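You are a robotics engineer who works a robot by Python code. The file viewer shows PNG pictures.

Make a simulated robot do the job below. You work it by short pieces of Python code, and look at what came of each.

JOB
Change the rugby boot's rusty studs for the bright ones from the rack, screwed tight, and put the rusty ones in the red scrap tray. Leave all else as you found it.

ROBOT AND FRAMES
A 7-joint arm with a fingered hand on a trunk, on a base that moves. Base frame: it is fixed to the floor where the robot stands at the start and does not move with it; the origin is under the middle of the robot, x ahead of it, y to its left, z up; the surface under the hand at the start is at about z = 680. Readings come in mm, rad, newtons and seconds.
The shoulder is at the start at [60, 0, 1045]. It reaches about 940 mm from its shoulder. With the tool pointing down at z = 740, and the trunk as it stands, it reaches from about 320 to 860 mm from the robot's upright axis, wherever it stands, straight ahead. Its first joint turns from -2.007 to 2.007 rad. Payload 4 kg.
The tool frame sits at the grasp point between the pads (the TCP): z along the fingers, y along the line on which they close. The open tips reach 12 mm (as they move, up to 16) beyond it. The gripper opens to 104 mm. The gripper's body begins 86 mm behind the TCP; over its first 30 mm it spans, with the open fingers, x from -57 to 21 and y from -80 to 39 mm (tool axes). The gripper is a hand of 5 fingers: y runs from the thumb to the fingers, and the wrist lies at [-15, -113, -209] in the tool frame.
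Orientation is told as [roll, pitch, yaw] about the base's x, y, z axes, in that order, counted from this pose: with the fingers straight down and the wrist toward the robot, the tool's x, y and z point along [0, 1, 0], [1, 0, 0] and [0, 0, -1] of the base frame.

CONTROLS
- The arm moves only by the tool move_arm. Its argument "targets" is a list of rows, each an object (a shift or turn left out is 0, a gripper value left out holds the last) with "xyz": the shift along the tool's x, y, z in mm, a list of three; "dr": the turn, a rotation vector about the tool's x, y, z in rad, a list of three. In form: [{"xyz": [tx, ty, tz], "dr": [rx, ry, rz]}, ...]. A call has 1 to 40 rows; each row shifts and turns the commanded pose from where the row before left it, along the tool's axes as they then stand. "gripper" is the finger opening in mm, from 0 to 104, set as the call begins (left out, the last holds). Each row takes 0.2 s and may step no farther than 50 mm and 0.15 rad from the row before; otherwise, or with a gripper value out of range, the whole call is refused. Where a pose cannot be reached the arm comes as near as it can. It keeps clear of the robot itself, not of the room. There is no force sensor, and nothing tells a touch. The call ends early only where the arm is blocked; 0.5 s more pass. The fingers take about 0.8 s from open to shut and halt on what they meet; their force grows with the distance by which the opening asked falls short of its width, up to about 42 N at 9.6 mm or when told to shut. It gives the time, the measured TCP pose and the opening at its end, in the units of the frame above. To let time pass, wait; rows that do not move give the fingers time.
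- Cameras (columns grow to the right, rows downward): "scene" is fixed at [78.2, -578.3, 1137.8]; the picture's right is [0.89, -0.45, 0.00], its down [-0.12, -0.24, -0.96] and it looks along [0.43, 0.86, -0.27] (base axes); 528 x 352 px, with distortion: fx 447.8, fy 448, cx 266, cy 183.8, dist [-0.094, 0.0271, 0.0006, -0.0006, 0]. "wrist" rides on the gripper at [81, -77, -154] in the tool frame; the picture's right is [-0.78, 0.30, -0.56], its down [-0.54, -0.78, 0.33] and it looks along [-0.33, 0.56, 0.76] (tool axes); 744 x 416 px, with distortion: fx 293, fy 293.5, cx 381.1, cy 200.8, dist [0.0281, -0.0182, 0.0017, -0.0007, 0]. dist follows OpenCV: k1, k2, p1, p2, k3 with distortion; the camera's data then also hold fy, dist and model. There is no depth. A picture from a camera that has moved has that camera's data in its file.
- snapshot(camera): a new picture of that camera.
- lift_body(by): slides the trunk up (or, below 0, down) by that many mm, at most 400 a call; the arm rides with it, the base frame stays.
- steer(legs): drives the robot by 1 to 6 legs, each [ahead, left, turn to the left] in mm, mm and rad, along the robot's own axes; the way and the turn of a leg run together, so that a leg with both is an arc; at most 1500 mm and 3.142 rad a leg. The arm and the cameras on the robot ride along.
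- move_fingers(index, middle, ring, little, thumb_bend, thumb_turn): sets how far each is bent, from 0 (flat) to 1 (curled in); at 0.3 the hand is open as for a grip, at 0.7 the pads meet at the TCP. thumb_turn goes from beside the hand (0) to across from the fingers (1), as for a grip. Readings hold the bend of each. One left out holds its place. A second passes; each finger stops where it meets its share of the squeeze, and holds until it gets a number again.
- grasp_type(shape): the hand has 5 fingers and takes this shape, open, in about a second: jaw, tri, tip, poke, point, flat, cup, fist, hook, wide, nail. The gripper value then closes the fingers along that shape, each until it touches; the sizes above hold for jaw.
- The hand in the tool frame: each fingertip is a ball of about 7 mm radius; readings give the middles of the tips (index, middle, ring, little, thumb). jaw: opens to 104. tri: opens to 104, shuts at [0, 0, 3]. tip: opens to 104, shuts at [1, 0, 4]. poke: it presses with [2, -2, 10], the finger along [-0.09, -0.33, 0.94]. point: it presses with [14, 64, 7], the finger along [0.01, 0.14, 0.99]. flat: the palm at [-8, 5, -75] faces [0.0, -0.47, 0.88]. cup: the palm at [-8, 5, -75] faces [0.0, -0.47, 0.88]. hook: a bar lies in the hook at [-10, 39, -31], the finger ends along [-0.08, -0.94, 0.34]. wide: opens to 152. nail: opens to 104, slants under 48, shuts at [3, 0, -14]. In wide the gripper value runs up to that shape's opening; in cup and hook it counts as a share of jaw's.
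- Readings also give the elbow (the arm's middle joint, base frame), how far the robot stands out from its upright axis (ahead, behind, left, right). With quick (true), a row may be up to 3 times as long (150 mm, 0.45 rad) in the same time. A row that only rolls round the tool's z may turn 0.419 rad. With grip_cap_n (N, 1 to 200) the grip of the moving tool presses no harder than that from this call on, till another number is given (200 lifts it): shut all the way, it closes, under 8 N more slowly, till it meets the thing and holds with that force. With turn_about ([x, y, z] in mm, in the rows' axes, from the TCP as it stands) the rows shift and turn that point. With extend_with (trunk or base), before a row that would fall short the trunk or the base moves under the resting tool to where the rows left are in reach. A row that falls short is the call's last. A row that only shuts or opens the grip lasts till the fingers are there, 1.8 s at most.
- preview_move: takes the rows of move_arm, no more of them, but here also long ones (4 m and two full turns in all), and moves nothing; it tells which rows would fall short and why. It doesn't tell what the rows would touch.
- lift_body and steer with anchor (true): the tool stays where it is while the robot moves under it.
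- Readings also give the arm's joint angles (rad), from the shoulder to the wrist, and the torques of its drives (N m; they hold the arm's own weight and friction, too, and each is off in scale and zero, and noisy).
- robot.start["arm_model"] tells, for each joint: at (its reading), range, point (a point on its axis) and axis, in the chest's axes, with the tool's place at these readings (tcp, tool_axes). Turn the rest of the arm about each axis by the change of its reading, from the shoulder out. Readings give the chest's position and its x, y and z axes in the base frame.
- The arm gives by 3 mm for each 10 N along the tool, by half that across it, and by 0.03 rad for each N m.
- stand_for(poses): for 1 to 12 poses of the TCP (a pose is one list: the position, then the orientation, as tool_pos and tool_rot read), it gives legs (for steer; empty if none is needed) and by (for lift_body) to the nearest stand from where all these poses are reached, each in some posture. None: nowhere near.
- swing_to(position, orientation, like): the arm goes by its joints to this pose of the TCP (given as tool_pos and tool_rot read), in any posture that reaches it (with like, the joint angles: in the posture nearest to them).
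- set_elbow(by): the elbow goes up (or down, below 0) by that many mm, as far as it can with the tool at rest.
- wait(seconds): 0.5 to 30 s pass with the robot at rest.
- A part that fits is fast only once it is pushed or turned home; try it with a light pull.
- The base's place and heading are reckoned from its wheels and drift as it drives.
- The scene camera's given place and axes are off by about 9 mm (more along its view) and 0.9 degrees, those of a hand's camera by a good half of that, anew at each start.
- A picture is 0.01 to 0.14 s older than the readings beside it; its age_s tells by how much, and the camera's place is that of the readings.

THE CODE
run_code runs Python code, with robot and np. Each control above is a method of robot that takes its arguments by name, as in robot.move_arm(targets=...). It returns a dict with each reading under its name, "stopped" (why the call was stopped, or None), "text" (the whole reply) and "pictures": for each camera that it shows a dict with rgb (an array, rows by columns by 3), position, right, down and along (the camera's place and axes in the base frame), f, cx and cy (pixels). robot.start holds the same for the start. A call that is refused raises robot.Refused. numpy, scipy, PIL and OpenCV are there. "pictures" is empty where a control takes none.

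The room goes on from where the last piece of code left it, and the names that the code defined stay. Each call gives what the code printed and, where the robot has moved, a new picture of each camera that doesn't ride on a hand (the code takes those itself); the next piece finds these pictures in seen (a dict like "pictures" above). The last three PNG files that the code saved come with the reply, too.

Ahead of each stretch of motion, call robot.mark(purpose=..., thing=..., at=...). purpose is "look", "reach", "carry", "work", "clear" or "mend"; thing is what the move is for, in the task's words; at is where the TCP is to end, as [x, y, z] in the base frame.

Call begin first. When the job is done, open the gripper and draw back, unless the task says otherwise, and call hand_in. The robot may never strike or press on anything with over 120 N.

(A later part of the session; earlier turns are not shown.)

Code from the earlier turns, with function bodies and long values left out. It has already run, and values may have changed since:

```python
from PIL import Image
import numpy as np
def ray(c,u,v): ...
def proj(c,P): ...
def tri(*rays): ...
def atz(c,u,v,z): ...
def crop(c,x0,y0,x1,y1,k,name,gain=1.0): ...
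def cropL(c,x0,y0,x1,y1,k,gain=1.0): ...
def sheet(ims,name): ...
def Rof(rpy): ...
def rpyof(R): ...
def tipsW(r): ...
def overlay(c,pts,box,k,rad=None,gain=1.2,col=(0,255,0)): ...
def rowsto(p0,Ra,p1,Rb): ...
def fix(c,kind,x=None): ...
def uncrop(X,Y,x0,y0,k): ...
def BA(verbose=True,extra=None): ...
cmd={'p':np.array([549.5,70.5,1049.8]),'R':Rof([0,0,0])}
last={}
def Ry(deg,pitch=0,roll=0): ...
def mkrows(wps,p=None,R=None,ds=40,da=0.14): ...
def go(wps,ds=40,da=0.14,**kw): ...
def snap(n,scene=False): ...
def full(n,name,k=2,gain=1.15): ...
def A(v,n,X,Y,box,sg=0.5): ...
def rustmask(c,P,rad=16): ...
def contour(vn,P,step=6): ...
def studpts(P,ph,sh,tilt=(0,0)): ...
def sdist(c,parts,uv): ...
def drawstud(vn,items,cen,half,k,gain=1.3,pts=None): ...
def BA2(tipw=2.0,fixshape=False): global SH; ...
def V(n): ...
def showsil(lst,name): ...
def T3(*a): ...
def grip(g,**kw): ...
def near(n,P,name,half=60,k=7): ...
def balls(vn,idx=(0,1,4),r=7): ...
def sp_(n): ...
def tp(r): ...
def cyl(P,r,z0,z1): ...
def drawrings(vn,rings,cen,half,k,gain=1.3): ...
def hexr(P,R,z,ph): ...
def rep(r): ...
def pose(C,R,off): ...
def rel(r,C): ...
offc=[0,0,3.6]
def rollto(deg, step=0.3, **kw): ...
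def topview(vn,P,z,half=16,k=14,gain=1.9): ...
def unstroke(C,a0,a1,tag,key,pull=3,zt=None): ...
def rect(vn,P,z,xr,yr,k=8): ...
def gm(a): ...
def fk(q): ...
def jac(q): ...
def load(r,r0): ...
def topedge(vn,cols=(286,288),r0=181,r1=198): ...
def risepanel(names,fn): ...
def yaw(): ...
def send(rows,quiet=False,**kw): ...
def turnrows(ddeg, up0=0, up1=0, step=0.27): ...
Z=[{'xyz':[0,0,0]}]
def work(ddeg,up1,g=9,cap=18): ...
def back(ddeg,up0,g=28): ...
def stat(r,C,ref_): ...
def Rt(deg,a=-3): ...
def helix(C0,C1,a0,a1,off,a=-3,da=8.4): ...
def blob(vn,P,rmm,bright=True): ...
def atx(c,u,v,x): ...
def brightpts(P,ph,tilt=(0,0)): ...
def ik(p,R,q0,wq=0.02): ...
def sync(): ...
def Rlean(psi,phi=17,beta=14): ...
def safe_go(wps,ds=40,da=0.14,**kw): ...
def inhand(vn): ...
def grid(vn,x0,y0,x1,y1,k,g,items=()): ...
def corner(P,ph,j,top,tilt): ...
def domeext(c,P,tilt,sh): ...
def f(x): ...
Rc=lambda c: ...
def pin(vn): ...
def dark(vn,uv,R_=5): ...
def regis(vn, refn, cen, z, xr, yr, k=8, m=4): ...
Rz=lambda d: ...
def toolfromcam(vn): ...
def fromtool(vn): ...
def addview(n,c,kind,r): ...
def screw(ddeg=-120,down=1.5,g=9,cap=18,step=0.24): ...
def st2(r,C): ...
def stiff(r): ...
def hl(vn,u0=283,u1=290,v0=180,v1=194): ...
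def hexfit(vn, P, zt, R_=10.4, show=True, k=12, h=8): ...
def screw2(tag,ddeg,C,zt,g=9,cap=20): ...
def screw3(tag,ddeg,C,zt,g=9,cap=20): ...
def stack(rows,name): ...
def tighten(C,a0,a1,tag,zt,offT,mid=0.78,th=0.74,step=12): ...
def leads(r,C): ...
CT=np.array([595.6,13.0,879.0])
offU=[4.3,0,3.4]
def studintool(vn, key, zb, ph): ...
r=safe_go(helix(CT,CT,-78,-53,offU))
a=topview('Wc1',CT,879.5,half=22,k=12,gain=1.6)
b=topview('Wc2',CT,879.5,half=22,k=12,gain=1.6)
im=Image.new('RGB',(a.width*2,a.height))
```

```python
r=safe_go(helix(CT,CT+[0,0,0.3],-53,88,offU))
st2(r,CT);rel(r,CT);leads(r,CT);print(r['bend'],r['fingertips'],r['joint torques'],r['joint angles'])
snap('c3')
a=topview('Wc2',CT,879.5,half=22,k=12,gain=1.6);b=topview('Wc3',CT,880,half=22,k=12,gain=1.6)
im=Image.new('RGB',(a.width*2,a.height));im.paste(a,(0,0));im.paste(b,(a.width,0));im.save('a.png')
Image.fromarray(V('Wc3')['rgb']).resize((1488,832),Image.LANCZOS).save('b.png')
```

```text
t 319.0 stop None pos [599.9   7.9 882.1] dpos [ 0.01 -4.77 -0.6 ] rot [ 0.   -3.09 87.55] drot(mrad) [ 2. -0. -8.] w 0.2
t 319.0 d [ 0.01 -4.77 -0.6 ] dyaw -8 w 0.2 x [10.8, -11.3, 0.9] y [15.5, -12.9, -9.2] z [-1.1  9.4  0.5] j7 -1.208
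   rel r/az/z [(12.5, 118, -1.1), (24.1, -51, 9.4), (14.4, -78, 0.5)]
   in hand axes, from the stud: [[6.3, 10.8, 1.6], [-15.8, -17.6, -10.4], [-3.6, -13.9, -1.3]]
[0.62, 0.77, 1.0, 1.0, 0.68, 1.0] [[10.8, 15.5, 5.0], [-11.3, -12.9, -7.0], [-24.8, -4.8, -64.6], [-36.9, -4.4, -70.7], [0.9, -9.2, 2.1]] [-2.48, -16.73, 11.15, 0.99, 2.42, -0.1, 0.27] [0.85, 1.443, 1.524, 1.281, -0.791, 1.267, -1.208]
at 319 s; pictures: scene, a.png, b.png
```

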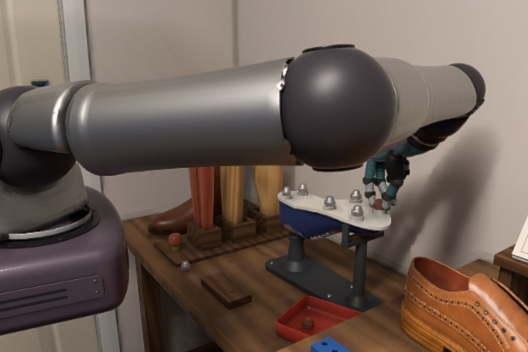

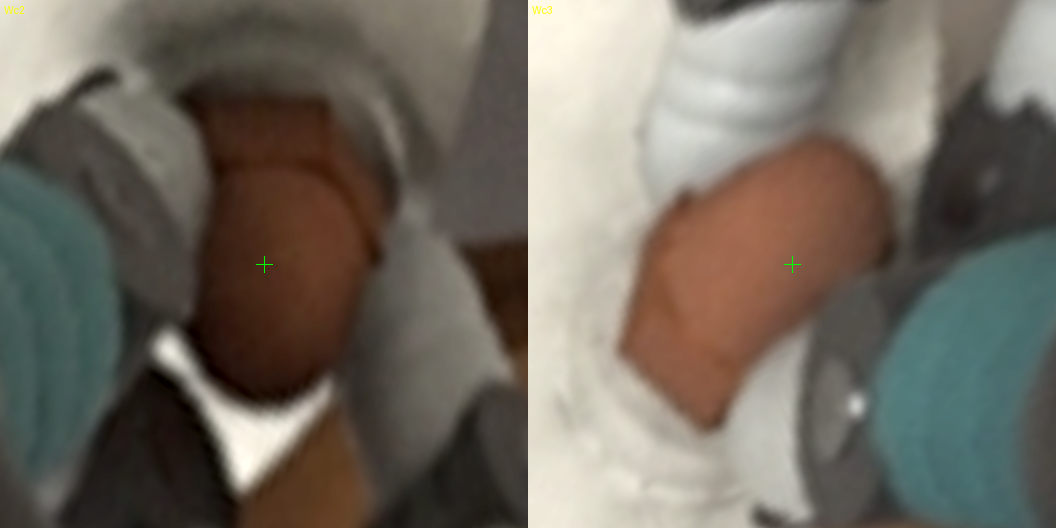

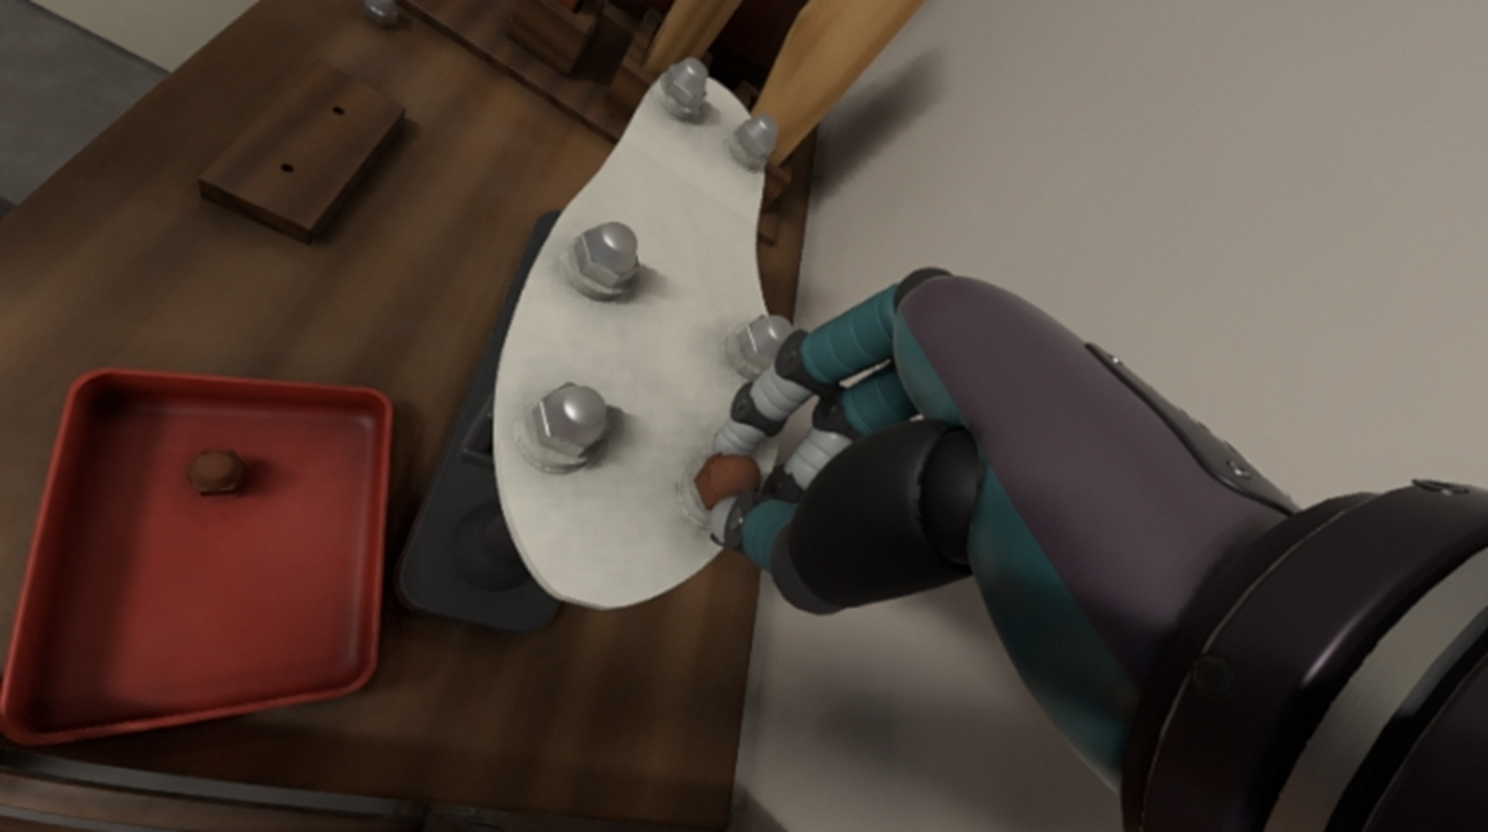

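```python
print(Z, last['r']['elbow'])
robot.mark(purpose='work',thing='rusty toe stud',at=[595.6,13.0,882.5])
rows,p_,R_=mkrows([pose(CT+[0,0,6],Rt(86,-1.5),[6.8,0,3.4])])
r=send(rows+Z,quiet=True,gripper=28)
st2(r,CT);rel(r,CT);print(r['bend'],r['fingertips'])
```

```text
[{'xyz': [0, 0, 0]}] [291.1, -259.7, 1092.4]
t 320.0 d [0.42 0.56 0.3 ] dyaw 3 w 25.9 x [8.8, -8.1, 0.2] y [24.3, 13.3, -22.1] z [6.4 8.8 6. ] j7 -1.169
   rel r/az/z [(25.0, 90, 6.4), (20.6, 38, 8.8), (22.6, -76, 6.0)]
[0.57, 0.67, 0.98, 0.99, 0.58, 1.0] [[8.8, 24.3, 4.1], [-8.1, 13.3, 1.3], [-24.9, -6.8, -59.8], [-35.8, -8.0, -65.2], [0.2, -22.1, 3.0]]
at 320 s; pictures: scene
```

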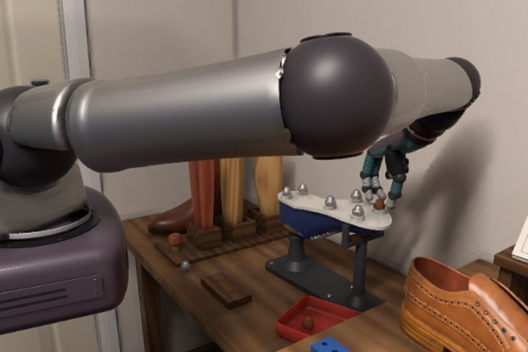

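```python
CT2=np.array([595.6,13.0,878.8])
rows,p_,R_=mkrows([pose(CT2+[0,0,4],Ry(78.5),offc),pose(CT2,Ry(70.5),offc)])
rows+=turnrows(-160.5,0,0,0.37)
pv=robot.preview_move(targets=rows);print(pv['text'][:300])
if 'every row is in reach' in pv['text']:
    r=send(rows,quiet=True,gripper=31)
    st2(r,CT2);rel(r,CT2);print(r['bend'],r['fingertips'],yaw(),r['joint angles'])
    snap('c4');topview('Wc4',CT2,880.5,half=22,k=12,gain=1.6).save('a.png')
```

```text
every row is in reach
fingertips at the last pose, as now bent (base frame): [[604.0, -10.0, 878.0], [587.0, 0.0, 880.0], [570.0, 21.0, 942.0], [559.0, 22.0, 948.0], [595.0, 37.0, 879.0]]
t 322.8 d [0.8 1.5 0.2] dyaw -1 w 30.1 x [9.1, -8.2, 0.2] y [23.5, 23.6, -22.1] z [ 0.1 -0.1  0.7] j7 2.267
   rel r/az/z [(24.1, -66, 0.1), (23.3, -109, -0.1), (23.6, 87, 0.7)]
[0.58, 0.58, 0.95, 0.96, 0.58, 1.0] [[9.1, 23.5, 3.8], [-8.2, 23.6, 3.9], [-25.6, -7.1, -55.7], [-36.5, -8.3, -62.2], [0.2, -22.1, 3.0]] -90.00000000000006 [-0.002, 0.813, 0.374, 1.403, -0.92, 1.342, 2.267]
at 323 s; pictures: scene, a.png
```

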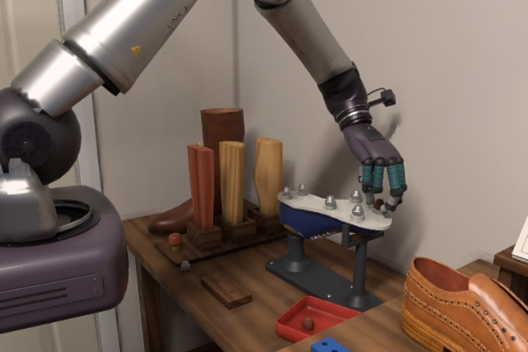

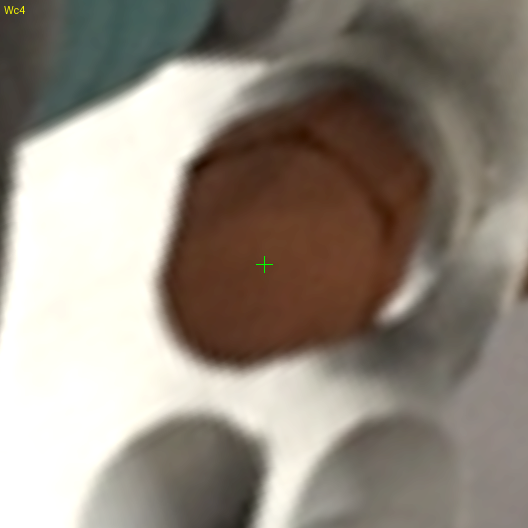

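```python
r=send(Z+Z+turnrows(45,0,0,0.27),quiet=True,gripper=9,grip_cap_n=20);st2(r,CT2);rel(r,CT2);snap('c5')
r=send(turnrows(135,0,0,0.27),quiet=True);st2(r,CT2);rel(r,CT2);snap('c6')
def side(ims):
    im=Image.new('RGB',(sum(i.width for i in ims),ims[0].height));x=0
    for i in ims: im.paste(i,(x,0));x+=i.width
    return im
side([topview(v,CT2,880.5,half=20,k=11,gain=1.5) for v in('Wc4','Wc5','Wc6')]).save('a.png')
```

```text
t 325.3 d [-3.7 -2.  -1.6] dyaw 0 w 12.9 x [10.1, -10.5, 1.9] y [14.1, 9.9, -13.0] z [-2.4 -1.1 -0.7] j7 1.85
   rel r/az/z [(14.2, -20, -2.4), (16.9, -104, -1.1), (14.4, 144, -0.7)]
t 327.9 d [ 1.6 -1.4  0.4] dyaw 0 w 12.1 x [9.9, -7.9, -2.0] y [12.7, 9.8, -11.6] z [0.7 2.5 1.9] j7 -1.215
   rel r/az/z [(14.0, 126, 0.7), (12.7, 41, 2.5), (13.5, -74, 1.9)]
at 328 s; pictures: scene, a.png
```

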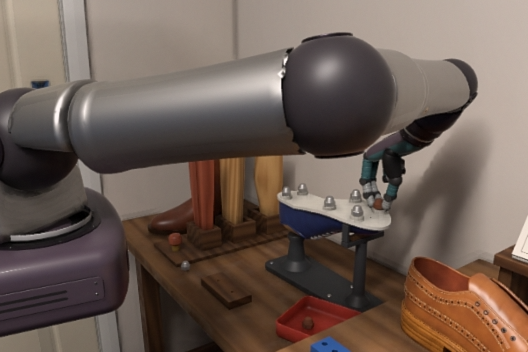

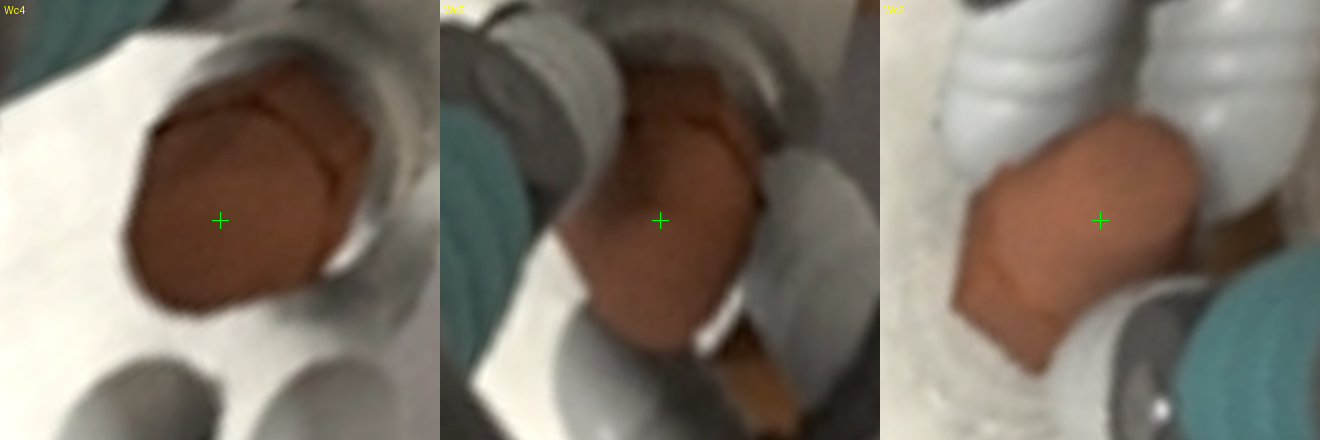

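```python
ims=[]
for k in range(4):
    r=send(Z+turnrows(-180,0.45,0,0.37),quiet=True,gripper=29)
    if r['stopped']:break
    snap('d%do'%k);ims.append(topview('Wd%do'%k,CT2,880.5+0.45*(k+2),half=18,k=9,gain=1.5))
    r=send(Z+Z+turnrows(180,0,0,0.27),quiet=True,gripper=9,grip_cap_n=20);st2(r,CT2);rel(r,CT2)
    snap('d%de'%k);ims.append(topview('Wd%de'%k,CT2,880.5+0.45*(k+3),half=18,k=9,gain=1.3))
    if r['stopped'] or not(9<r['gripper_width']<18):break
def two(ims):
    a=side(ims[0::2]);b=side(ims[1::2]);im=Image.new('RGB',(a.width,a.height*2));im.paste(a,(0,0));im.paste(b,(0,a.height));return im
two(ims).save('a.png');print(cmd['p'],yaw())
```

```text
t 335.7 d [0.8  0.3  1.35] dyaw 0 w 11.0 x [8.4, -9.0, -0.4] y [11.5, 11.6, -15.4] z [1.3 1.1 3.1] j7 -1.215
   rel r/az/z [(14.1, 123, 1.3), (15.4, 51, 1.1), (15.1, -85, 3.1)]
t 343.5 d [ 1.  -2.   0.8] dyaw -5 w 12.0 x [9.9, -8.4, 0.6] y [15.1, 9.9, -13.3] z [2.5 3.7 1.4] j7 -1.215
   rel r/az/z [(15.8, 124, 2.5), (12.3, 40, 3.7), (15.3, -89, 1.4)]
t 351.3 d [ 0.3  -1.    0.35] dyaw -1 w 11.2 x [8.3, -10.2, -0.2] y [13.5, 9.9, -13.6] z [1.  2.4 2.6] j7 -1.215
   rel r/az/z [(14.9, 122, 1.0), (13.8, 40, 2.4), (14.6, -88, 2.6)]
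t 358.9 d [-0.2 -0.8  1.4] dyaw -5 w 12.3 x [8.8, -9.4, 0.1] y [13.9, 10.6, -13.0] z [2.5 3.3 4.7] j7 -1.21
   rel r/az/z [(15.9, 124, 2.5), (13.5, 46, 3.3), (13.8, -91, 4.7)]
[595.6  13.  884.2] 90.00000000000033
at 359 s; pictures: scene, a.png
```

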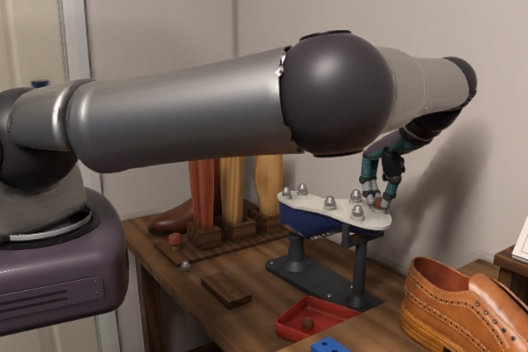

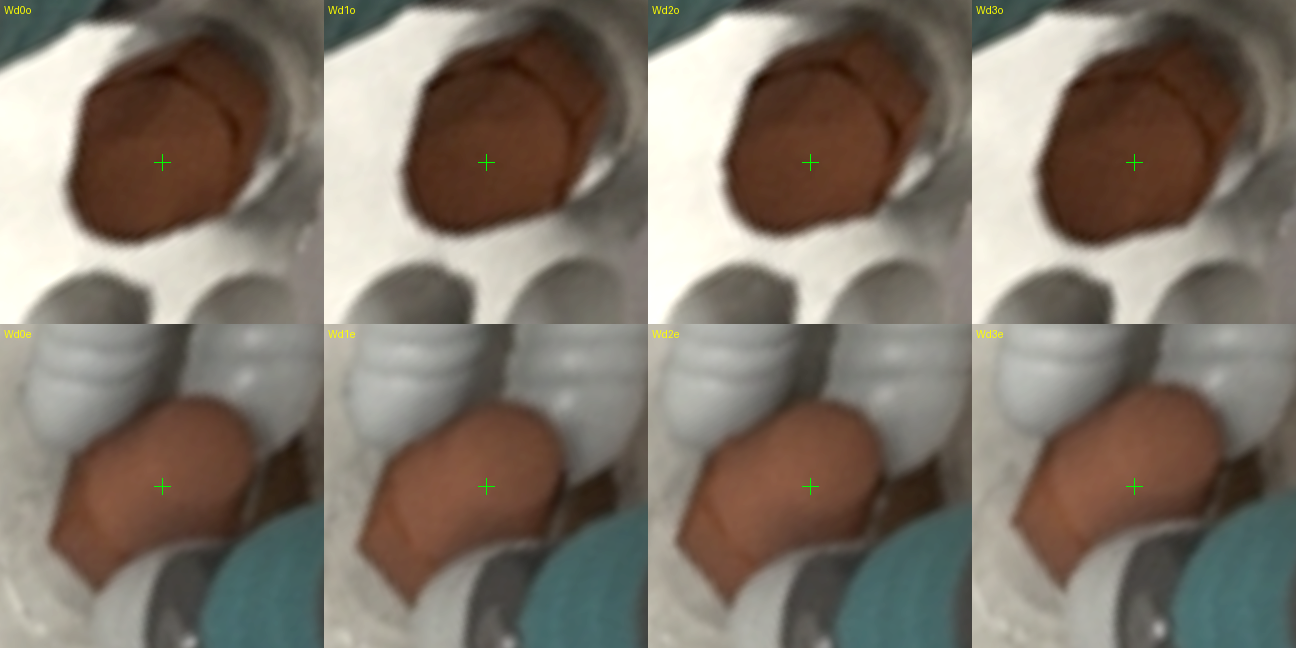

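```python
r=send(Z+turnrows(-180,-1.2,0,0.37),quiet=True,gripper=29)
snap('d4o')
r=send(Z+Z+turnrows(180,0,0,0.27),quiet=True,gripper=9,grip_cap_n=20);st2(r,CT2);rel(r,CT2);snap('d4e')
CT3=np.array([595.6,13.0,879.6])
rows,p_,R_=mkrows([pose(CT3,Ry(82),offc)])
rows=Z+rows+turnrows(-164,0,0,0.37)
r=send(rows,quiet=True,gripper=29)
r=safe_go([pose(CT3,Rt(-90),offc)]);rel(r,CT3);snap('d5o',scene=True)
side([topview('Wd4o',CT2,883.2,half=20,k=11,gain=1.5),topview('Wd4e',CT2,883.6,half=20,k=11,gain=1.3),topview('Wd5o',CT2,883.6,half=20,k=11,gain=1.5)]).save('a.png')
c=V('Sd5o');uv=proj(c,np.array([[595.6,13,878]]))[0]
Image.fromarray(c['rgb']).crop((int(uv[0])-40,int(uv[1])-30,int(uv[0])+40,int(uv[1])+30)).resize((960,720),Image.BICUBIC).save('b.png')
```

```text
t 366.8 d [ 0.2 -1.2  0.5] dyaw -7 w 11.9 x [8.9, -9.4, -0.8] y [13.2, 10.2, -13.8] z [0.6 1.3 1.7] j7 -1.203
   rel r/az/z [(14.8, 125, 0.6), (13.2, 43, 1.3), (15.0, -86, 1.7)]
t 371.3 stop None pos [595.8  13.9 883.5] dpos [0.2  0.71 0.3 ] rot [ -0.06  -2.69 -90.13] drot(mrad) [ 5.  1. -2.] w 29.2
   rel r/az/z [(22.1, -65, 1.2), (22.0, -113, 0.9), (23.7, 88, -0.1)]
at 371 s; pictures: scene, a.png, b.png
```

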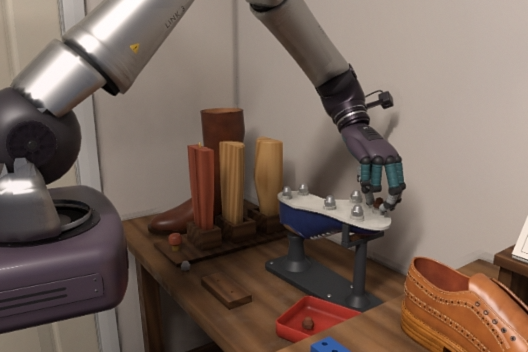

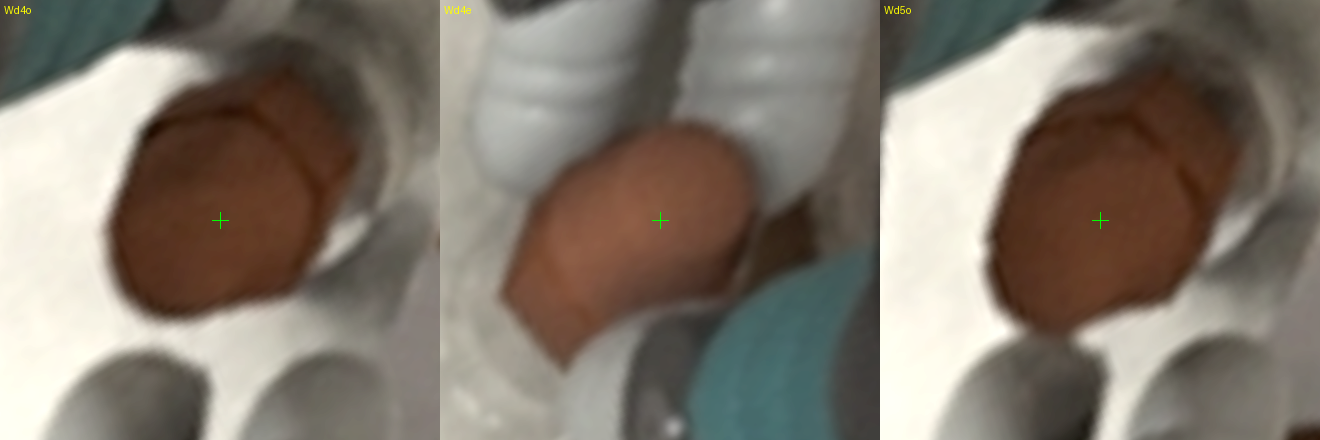

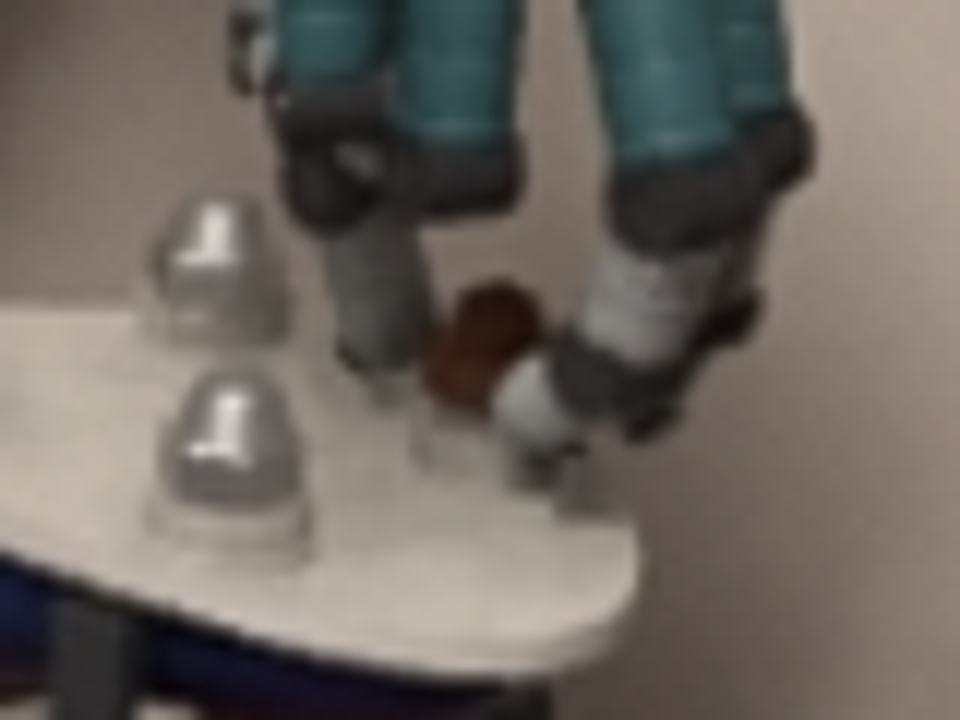

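```python
wps=helix(CT3+[0,0,-0.5],CT3+[0,0,0.5],-90,35,offc)+helix(CT3+[0,0,1.5],CT3+[0,0,6],35,100,offc)
rows,p_,R_=mkrows(wps,da=0.149)
pv=robot.preview_move(targets=Z+Z+rows);print(pv['text'][:200],len(rows))
if 'every row is in reach' in pv['text']:
    r=send(Z+Z+rows,quiet=True,gripper=9,grip_cap_n=20);st2(r,CT3);rel(r,CT3);print(r['fingertips'],r['joint torques'],r['joint angles'])
    snap('d5e',scene=True)
    side([topview('Wd4e',CT2,883.6,half=24,k=11,gain=1.3),topview('Wd5e',CT2,883.6,half=24,k=11,gain=1.3)]).save('a.png')
    c=V('Sd5e');uv=proj(c,np.array([[595.6,13,878]]))[0]
    Image.fromarray(c['rgb']).crop((int(uv[0])-40,int(uv[1])-30,int(uv[0])+40,int(uv[1])+30)).resize((960,720),Image.BICUBIC).save('b.png')
```

```text
every row is in reach
fingertips at the last pose, as now bent (base frame): [[582.0, 33.0, 887.0], [599.0, 37.0, 887.0], [621.0, 8.0, 945.0], [632.0, 9.0, 952.0], [599.0, -9.0, 886.0]] 23
t 378.2 d [-1.93  0.89  1.  ] dyaw -7 w 13.7 x [9.2, -8.6, -0.6] y [12.7, 12.6, -13.1] z [6.2 7.9 8.3] j7 -1.375
   rel r/az/z [(17.7, 138, 6.2), (15.4, 73, 7.9), (12.0, -86, 8.3)]
[[9.2, 12.7, 5.1], [-8.6, 12.6, 3.5], [-24.8, -3.7, -66.1], [-37.3, -6.6, -69.2], [-0.6, -13.1, 1.6]] [1.19, -18.51, 9.7, -1.12, 0.89, -0.17, 0.1] [0.784, 1.45, 1.555, 1.185, -0.768, 1.44, -1.375]
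at 378 s; pictures: scene, a.png, b.png
```

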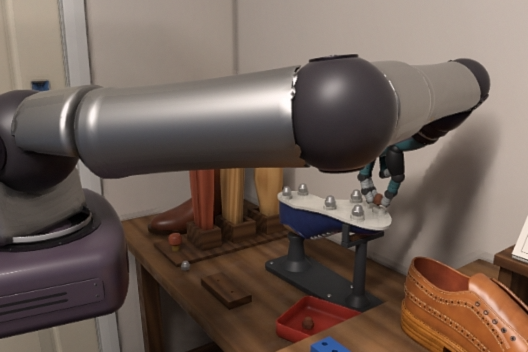

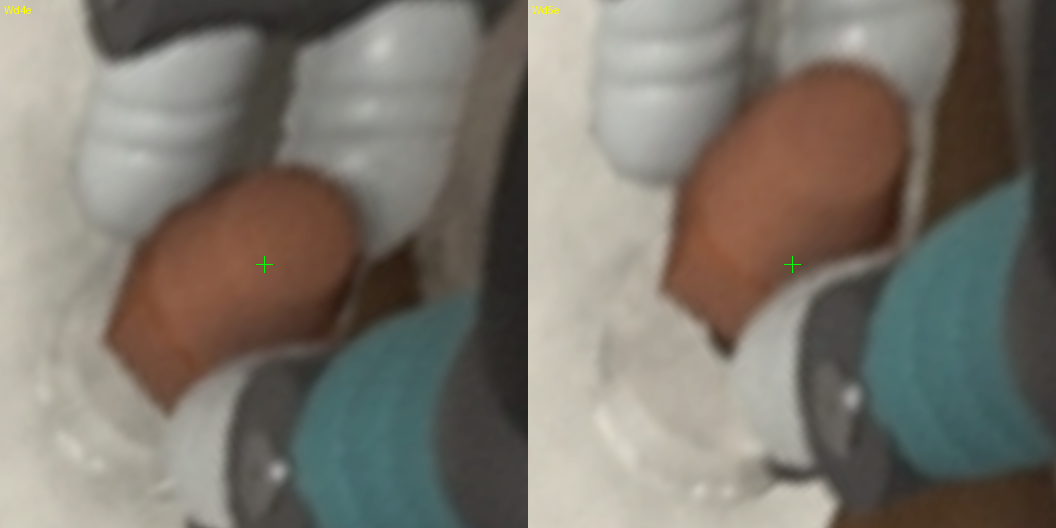

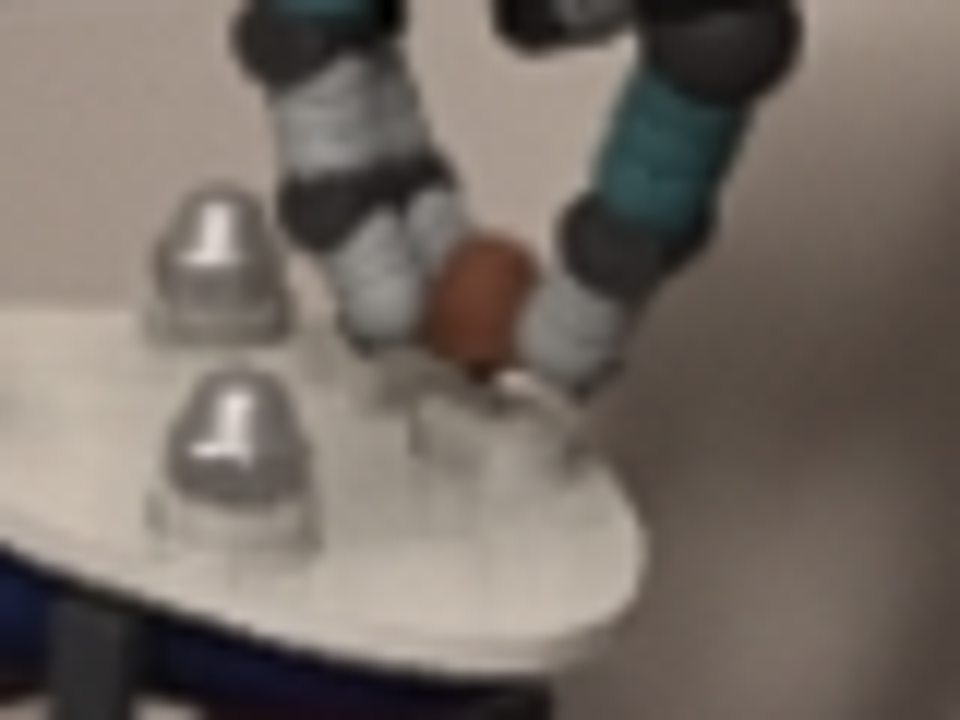

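```python
robot.mark(purpose='carry',thing='rusty stud to the red scrap tray',at=[455,-38,698])
w1=[(np.array([595.6,13,905.]),Rt(98),10),(np.array([592,12,925.]),Rt(92),20)]
w2=[(np.array([550,3,938.]),Rt(66)),(np.array([490,-12,930.]),Rt(36)),(np.array([458,-28,890.]),Rt(14)),(np.array([452,-36,800.]),Rt(-6)),(np.array([455,-38,725.]),Rt(-10))]
pv=robot.preview_move(targets=mkrows(w1+w2)[0]);print(pv['text'][:300])
if 'every row is in reach' in pv['text']:
    r=go(w1);snap('e0');print(r['fingertips'],r['gripper_width'])
    Image.fromarray(V('We0')['rgb']).resize((1488,832),Image.LANCZOS).save('a.png')
    topview('We0',CT2,871.5,half=24,k=11,gain=1.1).save('b.png')
    if 11<r['gripper_width']<17:
        r=go(w2);snap('e1',scene=True);print(r['fingertips'],r['joint angles'],r['elbow'])
        Image.fromarray(V('We1')['rgb']).resize((1488,832),Image.LANCZOS).save('c.png')
```

```text
every row is in reach
fingertips at the last pose, as now bent (base frame): [[469.0, -29.0, 722.0], [465.0, -47.0, 722.0], [442.0, -59.0, 791.0], [438.0, -71.0, 795.0], [441.0, -34.0, 723.0]]
t 379.7 stop None pos [589.2  12.5 926.6] dpos [-2.8  0.5  1.6] rot [-0.06 -3.32 91.9 ] drot(mrad) [ 6. -1. -2.] w 13.2
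[[8.7, 13.2, 3.9], [-7.8, 13.3, 3.0], [-24.8, -3.7, -66.1], [-37.3, -6.6, -69.2], [0.4, -13.2, 2.8]] 13.2
t 383.7 stop None pos [452.1 -36.  725.7] dpos [-2.9  2.   0.7] rot [  0.34  -2.86 -10.03] drot(mrad) [ 6.  1. -0.] w 13.1
[[8.2, 12.6, 3.7], [-8.6, 13.3, 4.5], [-24.8, -3.7, -66.1], [-37.3, -6.6, -69.2], [-1.1, -12.0, 2.0]] [0.093, 0.826, -0.017, 2.286, 0.051, -0.667, 0.026] [318.7, -25.7, 1281.4]
at 384 s; pictures: scene, a.png, b.png, c.png
```

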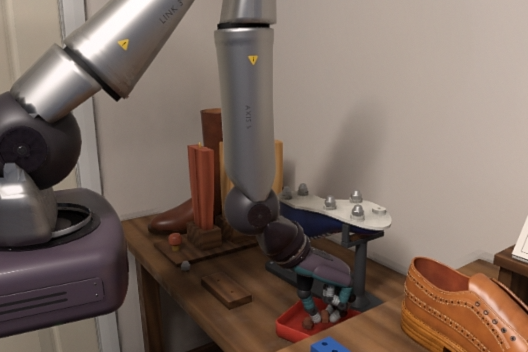

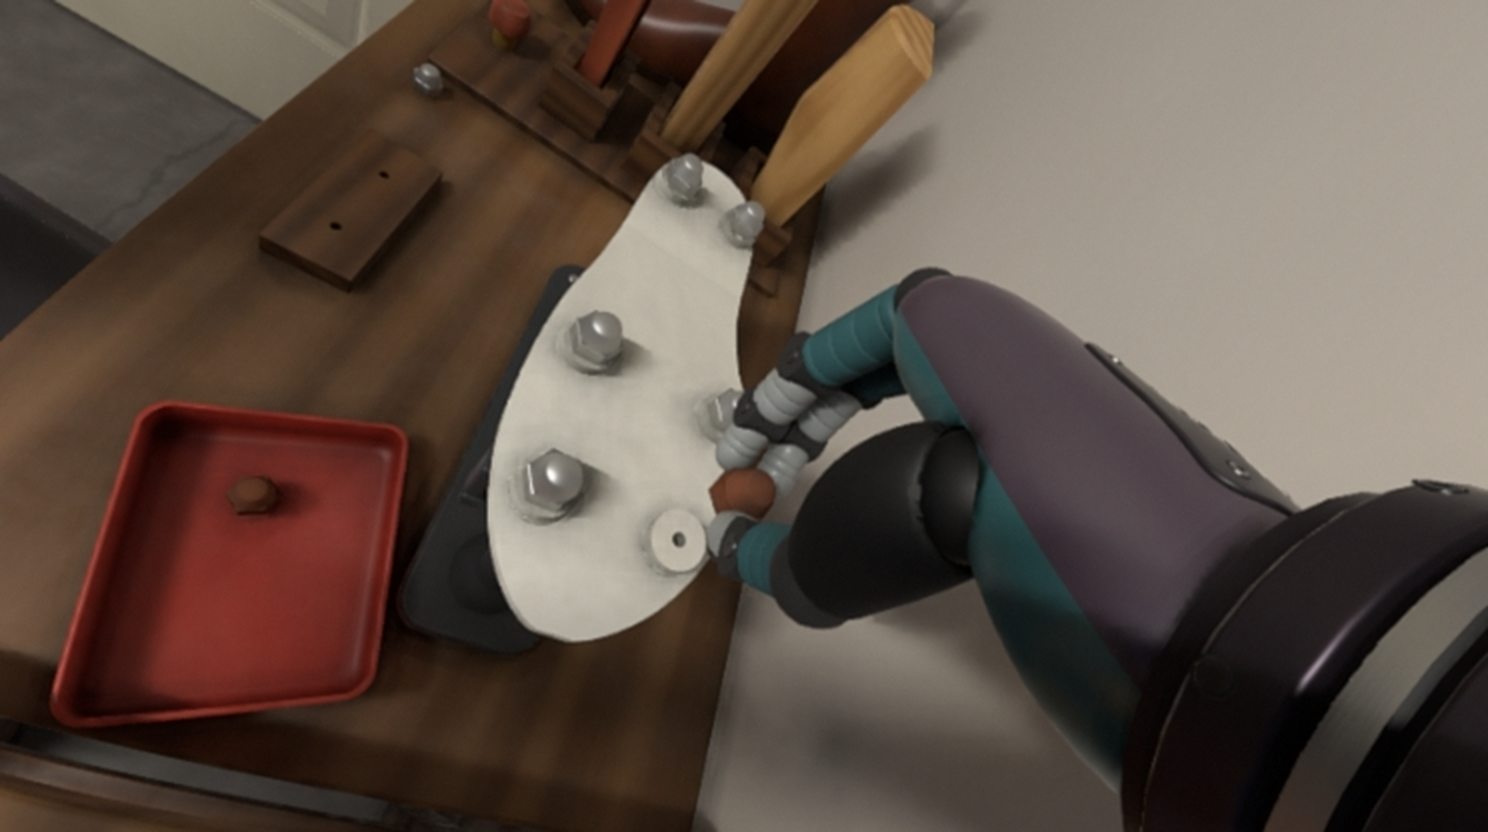

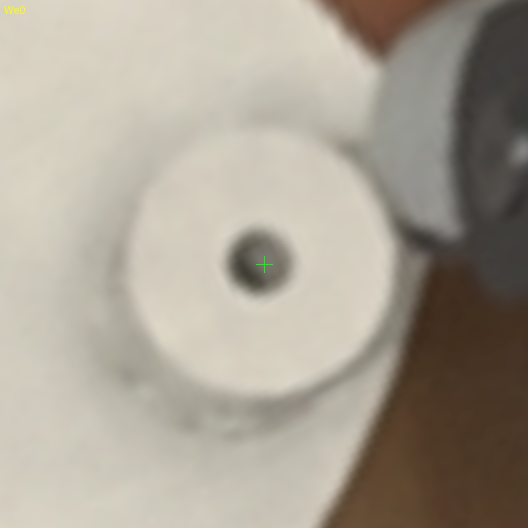

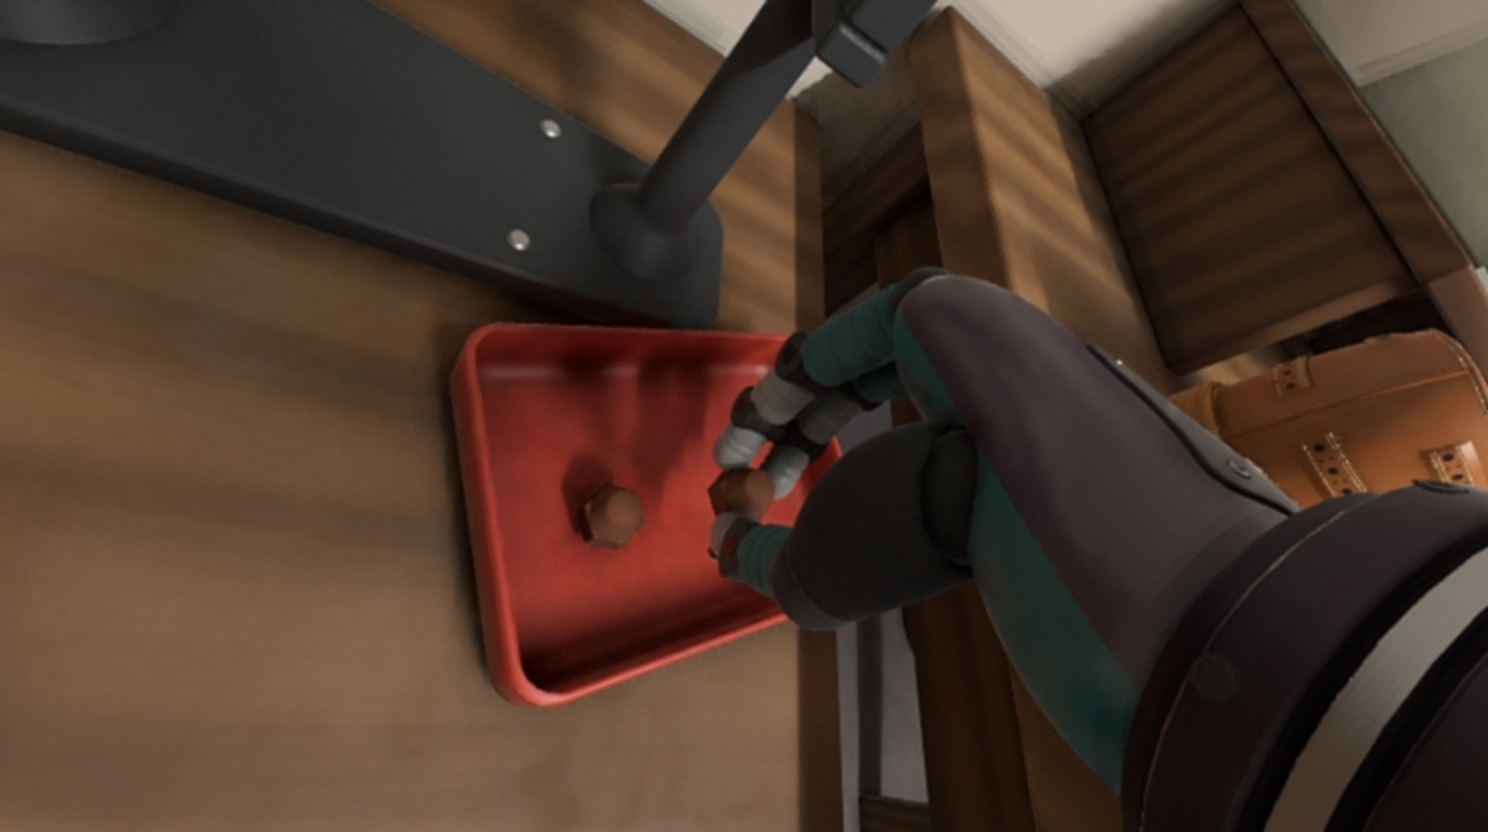

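```python
r=safe_go([(np.array([457,-39,706.]),Rt(-10),20),(np.array([457,-39,697.]),Rt(-10),6)])
robot.mark(purpose='clear',thing='rusty stud in the red scrap tray',at=[455,-36,760])
r=send(Z+Z,quiet=True,gripper=28);print(r['tool_pos'],r['fingertips'])
snap('e2');Image.fromarray(V('We2')['rgb']).resize((1488,832),Image.LANCZOS).save('a.png')
# where the second bright stud is, from the picture taken above the socket
B2=np.array([325.4,312.1,691.])
side([topview(v,B2,693,half=22,k=10,gain=1.4) for v in('We0','Wc3')]).save('b.png')
for psi in (-30,-15,0,15,30,45,60,75,90):
    w=[(np.array([455,-36,760.]),Rt(-10)),(np.array([400,120,790.]),Rt(-10+(psi+10)*0.5)),(np.array([330,290,770.]),Rt(psi)),(np.array([325.4,312,730.]),Rt(psi)),(np.array([325.4,312,692.]),Rt(psi))]
    pv=robot.preview_move(targets=mkrows(w)[0]);print(psi,pv['text'][:260].split('\n')[0])
```

```text
t 385.0 stop None pos [456.8 -34.2 697.2] dpos [-0.2  4.8  0.2] rot [  0.34  -2.86 -10.03] drot(mrad) [ 6.  1. -0.] w 13.5
[456.6, -34.1, 697.0] [[8.2, 20.5, 4.1], [-8.5, 20.8, 2.5], [-25.7, -7.1, -56.5], [-36.1, -9.3, -63.1], [0.1, -22.0, 1.4]]
-30 every row is in reach
-15 every row is in reach
0 every row is in reach
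15 every row is in reach
30 every row is in reach
45 every row is in reach
60 every row is in reach
75 every row is in reach
90 every row is in reach
at 387 s; pictures: scene, a.png, b.png
```

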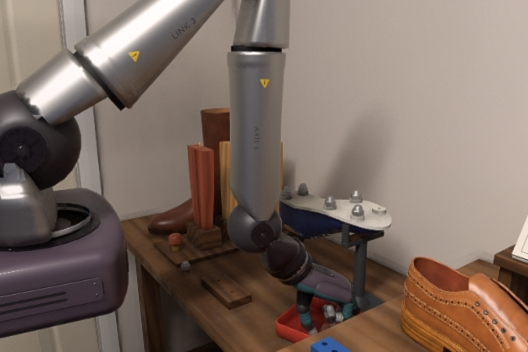

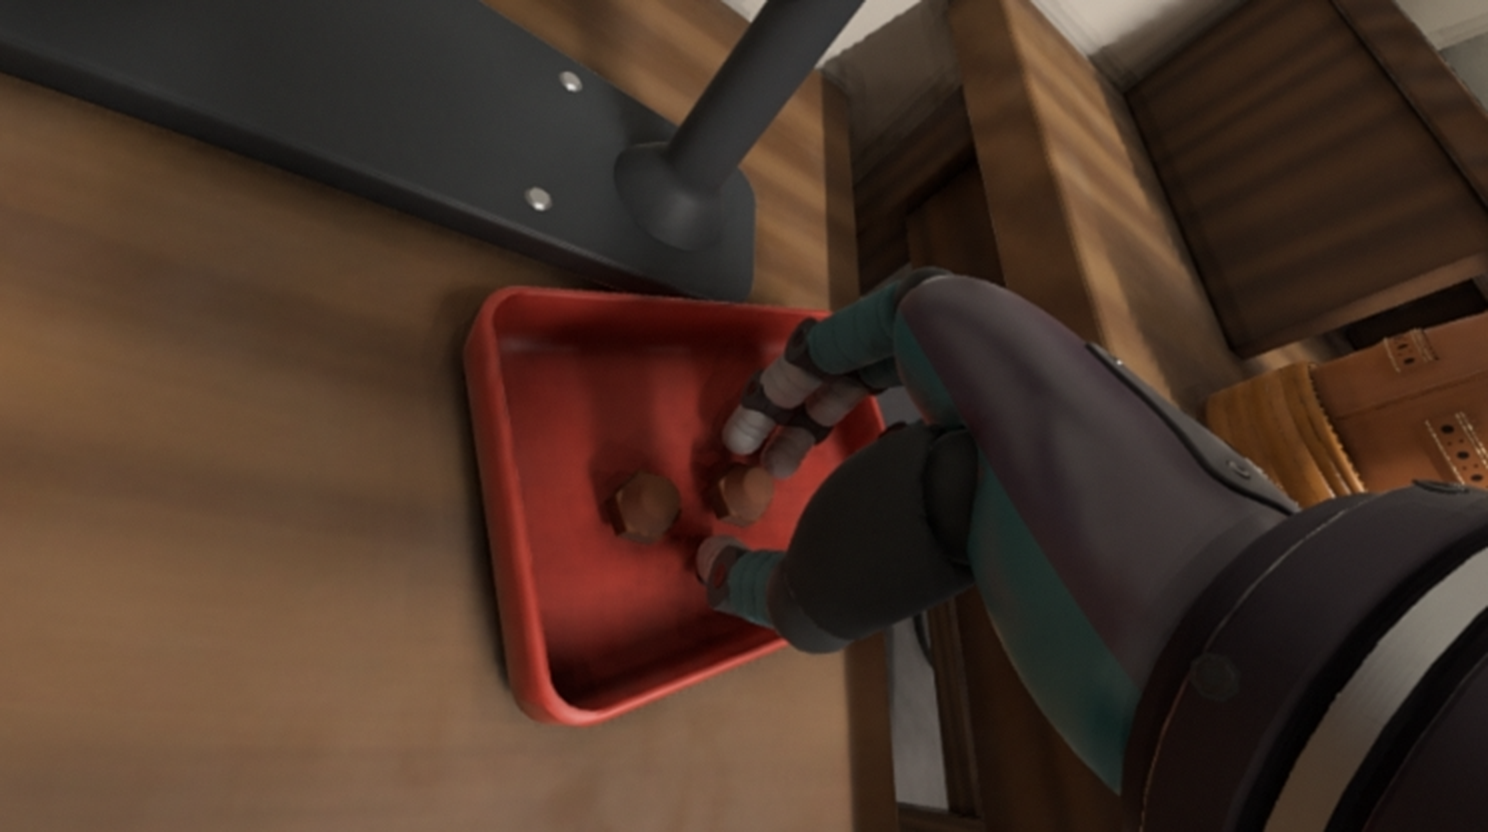

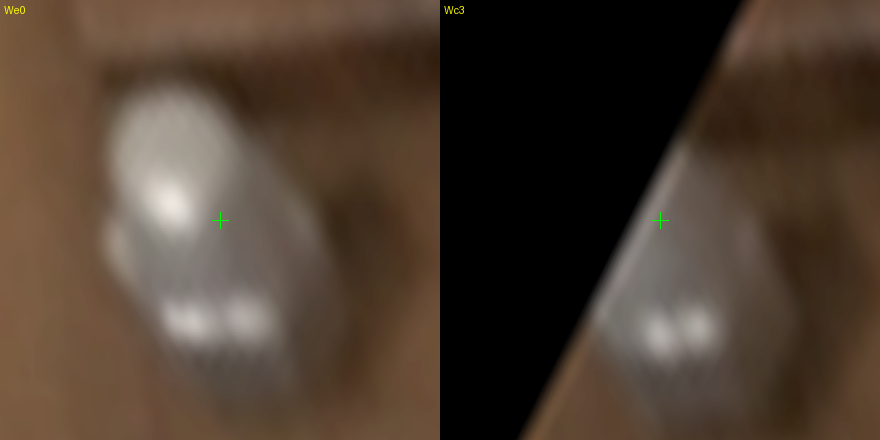

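```python
r=safe_go([(np.array([456,-37,728.]),Rt(-10),16)])
robot.mark(purpose='reach',thing='second bright stud',at=[325.4,312.1,692])
r=safe_go([(np.array([432,10,765.]),Rt(-8)),(np.array([378,115,775.]),Rt(-5)),(np.array([335,260,760.]),Rt(0)),(np.array([326,305,738.]),Rt(0),25)],gripper=36)
snap('f0',scene=True);print(r['joint angles'],r['fingertips'])
Image.fromarray(V('Wf0')['rgb']).resize((1488,832),Image.LANCZOS).save('a.png')
topview('Wf0',B2,693,half=26,k=12,gain=1.5).save('b.png')
```

```text
t 387.6 stop None pos [455.1 -34.3 729.8] dpos [-0.9  2.7  1.8] rot [  0.34  -2.86 -10.03] drot(mrad) [ 6.  1. -0.] w 30.6
t 390.6 stop None pos [324.9 306.9 740.8] dpos [-1.1  1.9  2.8] rot [-0.11 -2.86 -0.17] drot(mrad) [-2.  2. -3.] w 37.5
[-0.908, 0.813, 0.234, 2.133, 1.339, -0.78, -0.379] [[7.6, 24.8, 3.4], [-9.5, 25.6, 4.3], [-25.7, -6.9, -55.3], [-35.9, -8.4, -62.6], [0.3, -25.9, 2.0]]
at 391 s; pictures: scene, a.png, b.png
```

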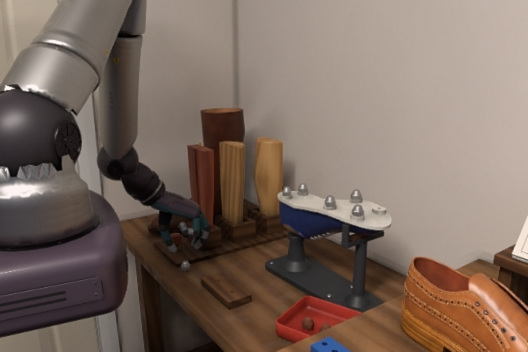

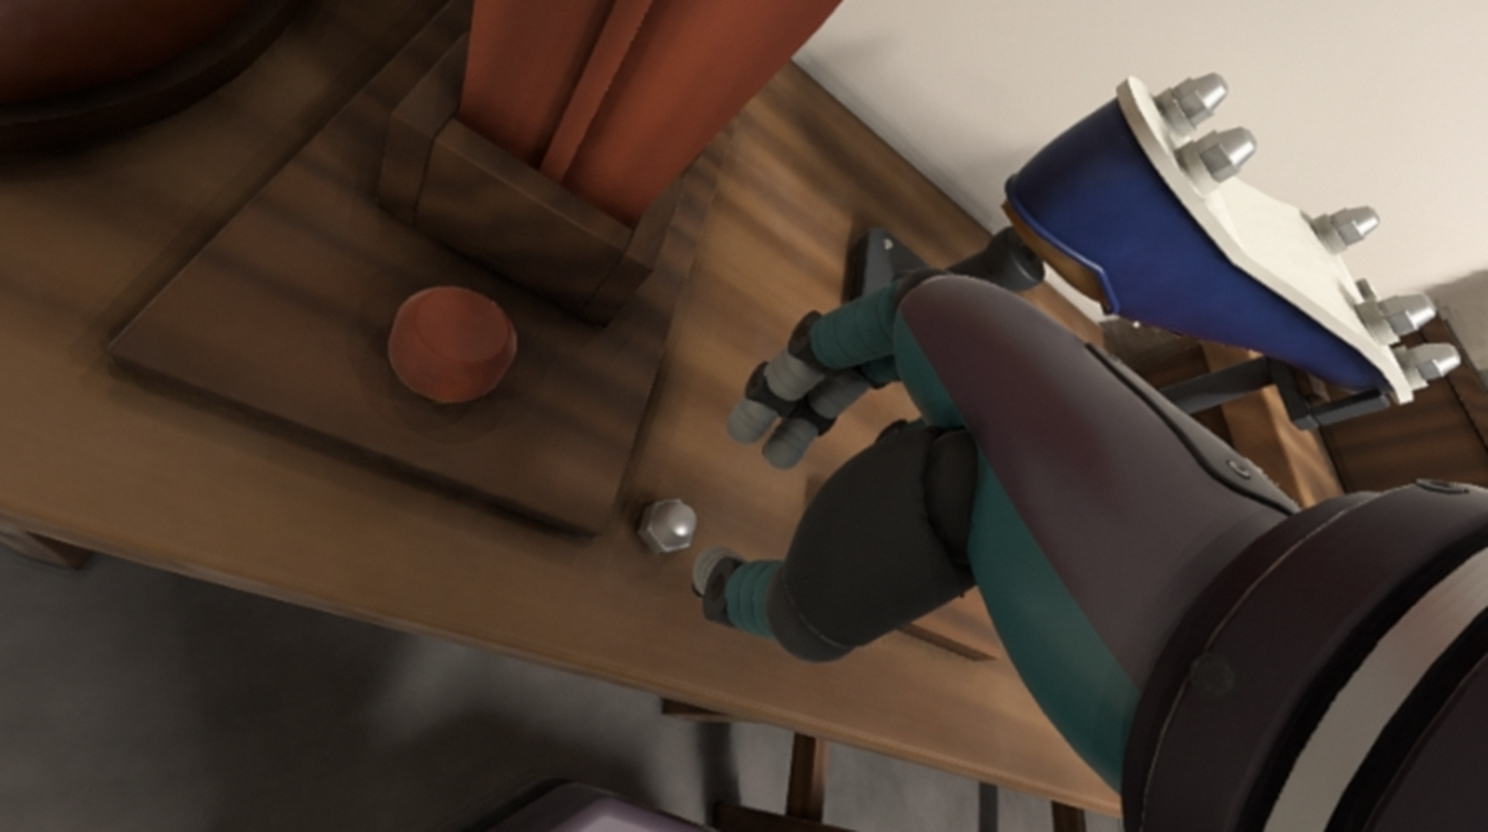

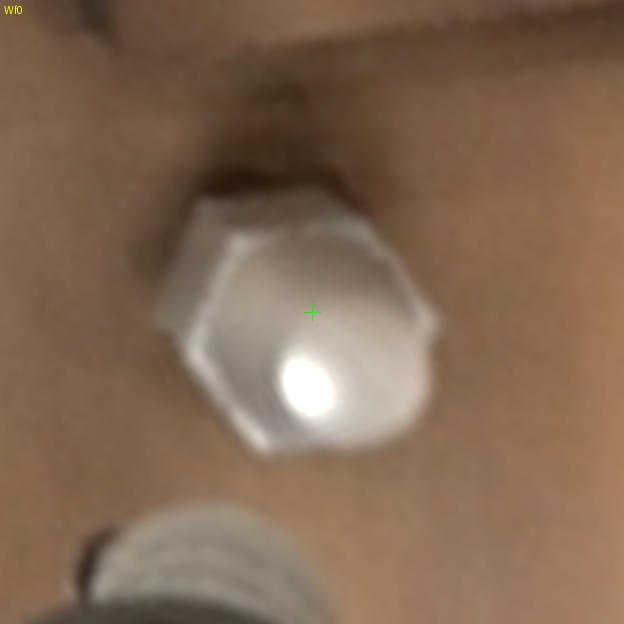

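```python
B2=np.array([325.2,310.3,689.8])
r=safe_go([pose(B2+[0.5,-1,14],Rt(6),offc)+(20,),pose(B2+[0.5,-1,0],Rt(6),offc)+(8,)],gripper=31)
rel(r,B2);leads(r,B2);snap('f1',scene=True)
topview('Wf1',B2,693.5,half=30,k=11,gain=1.5).save('a.png')
c=V('Sf1');uv=proj(c,np.array([B2]))[0]
Image.fromarray(c['rgb']).crop((int(uv[0])-40,int(uv[1])-35,int(uv[0])+40,int(uv[1])+25)).resize((960,720),Image.BICUBIC).save('b.png')
```

```text
t 392.1 stop None pos [325.7 313.5 693.9] dpos [0.19 4.22 0.5 ] rot [ 0.06 -2.86  5.61] drot(mrad) [ 1.  2. -7.] w 29.9
   rel r/az/z [(26.8, 30, 1.0), (24.1, -8, 0.6), (22.6, 176, 0.1)]
   in hand axes, from the stud: [[11.2, 24.3, 0.2], [-5.9, 23.4, 0.5], [3.9, -22.2, -1.3]]
at 392 s; pictures: scene, a.png, b.png
```

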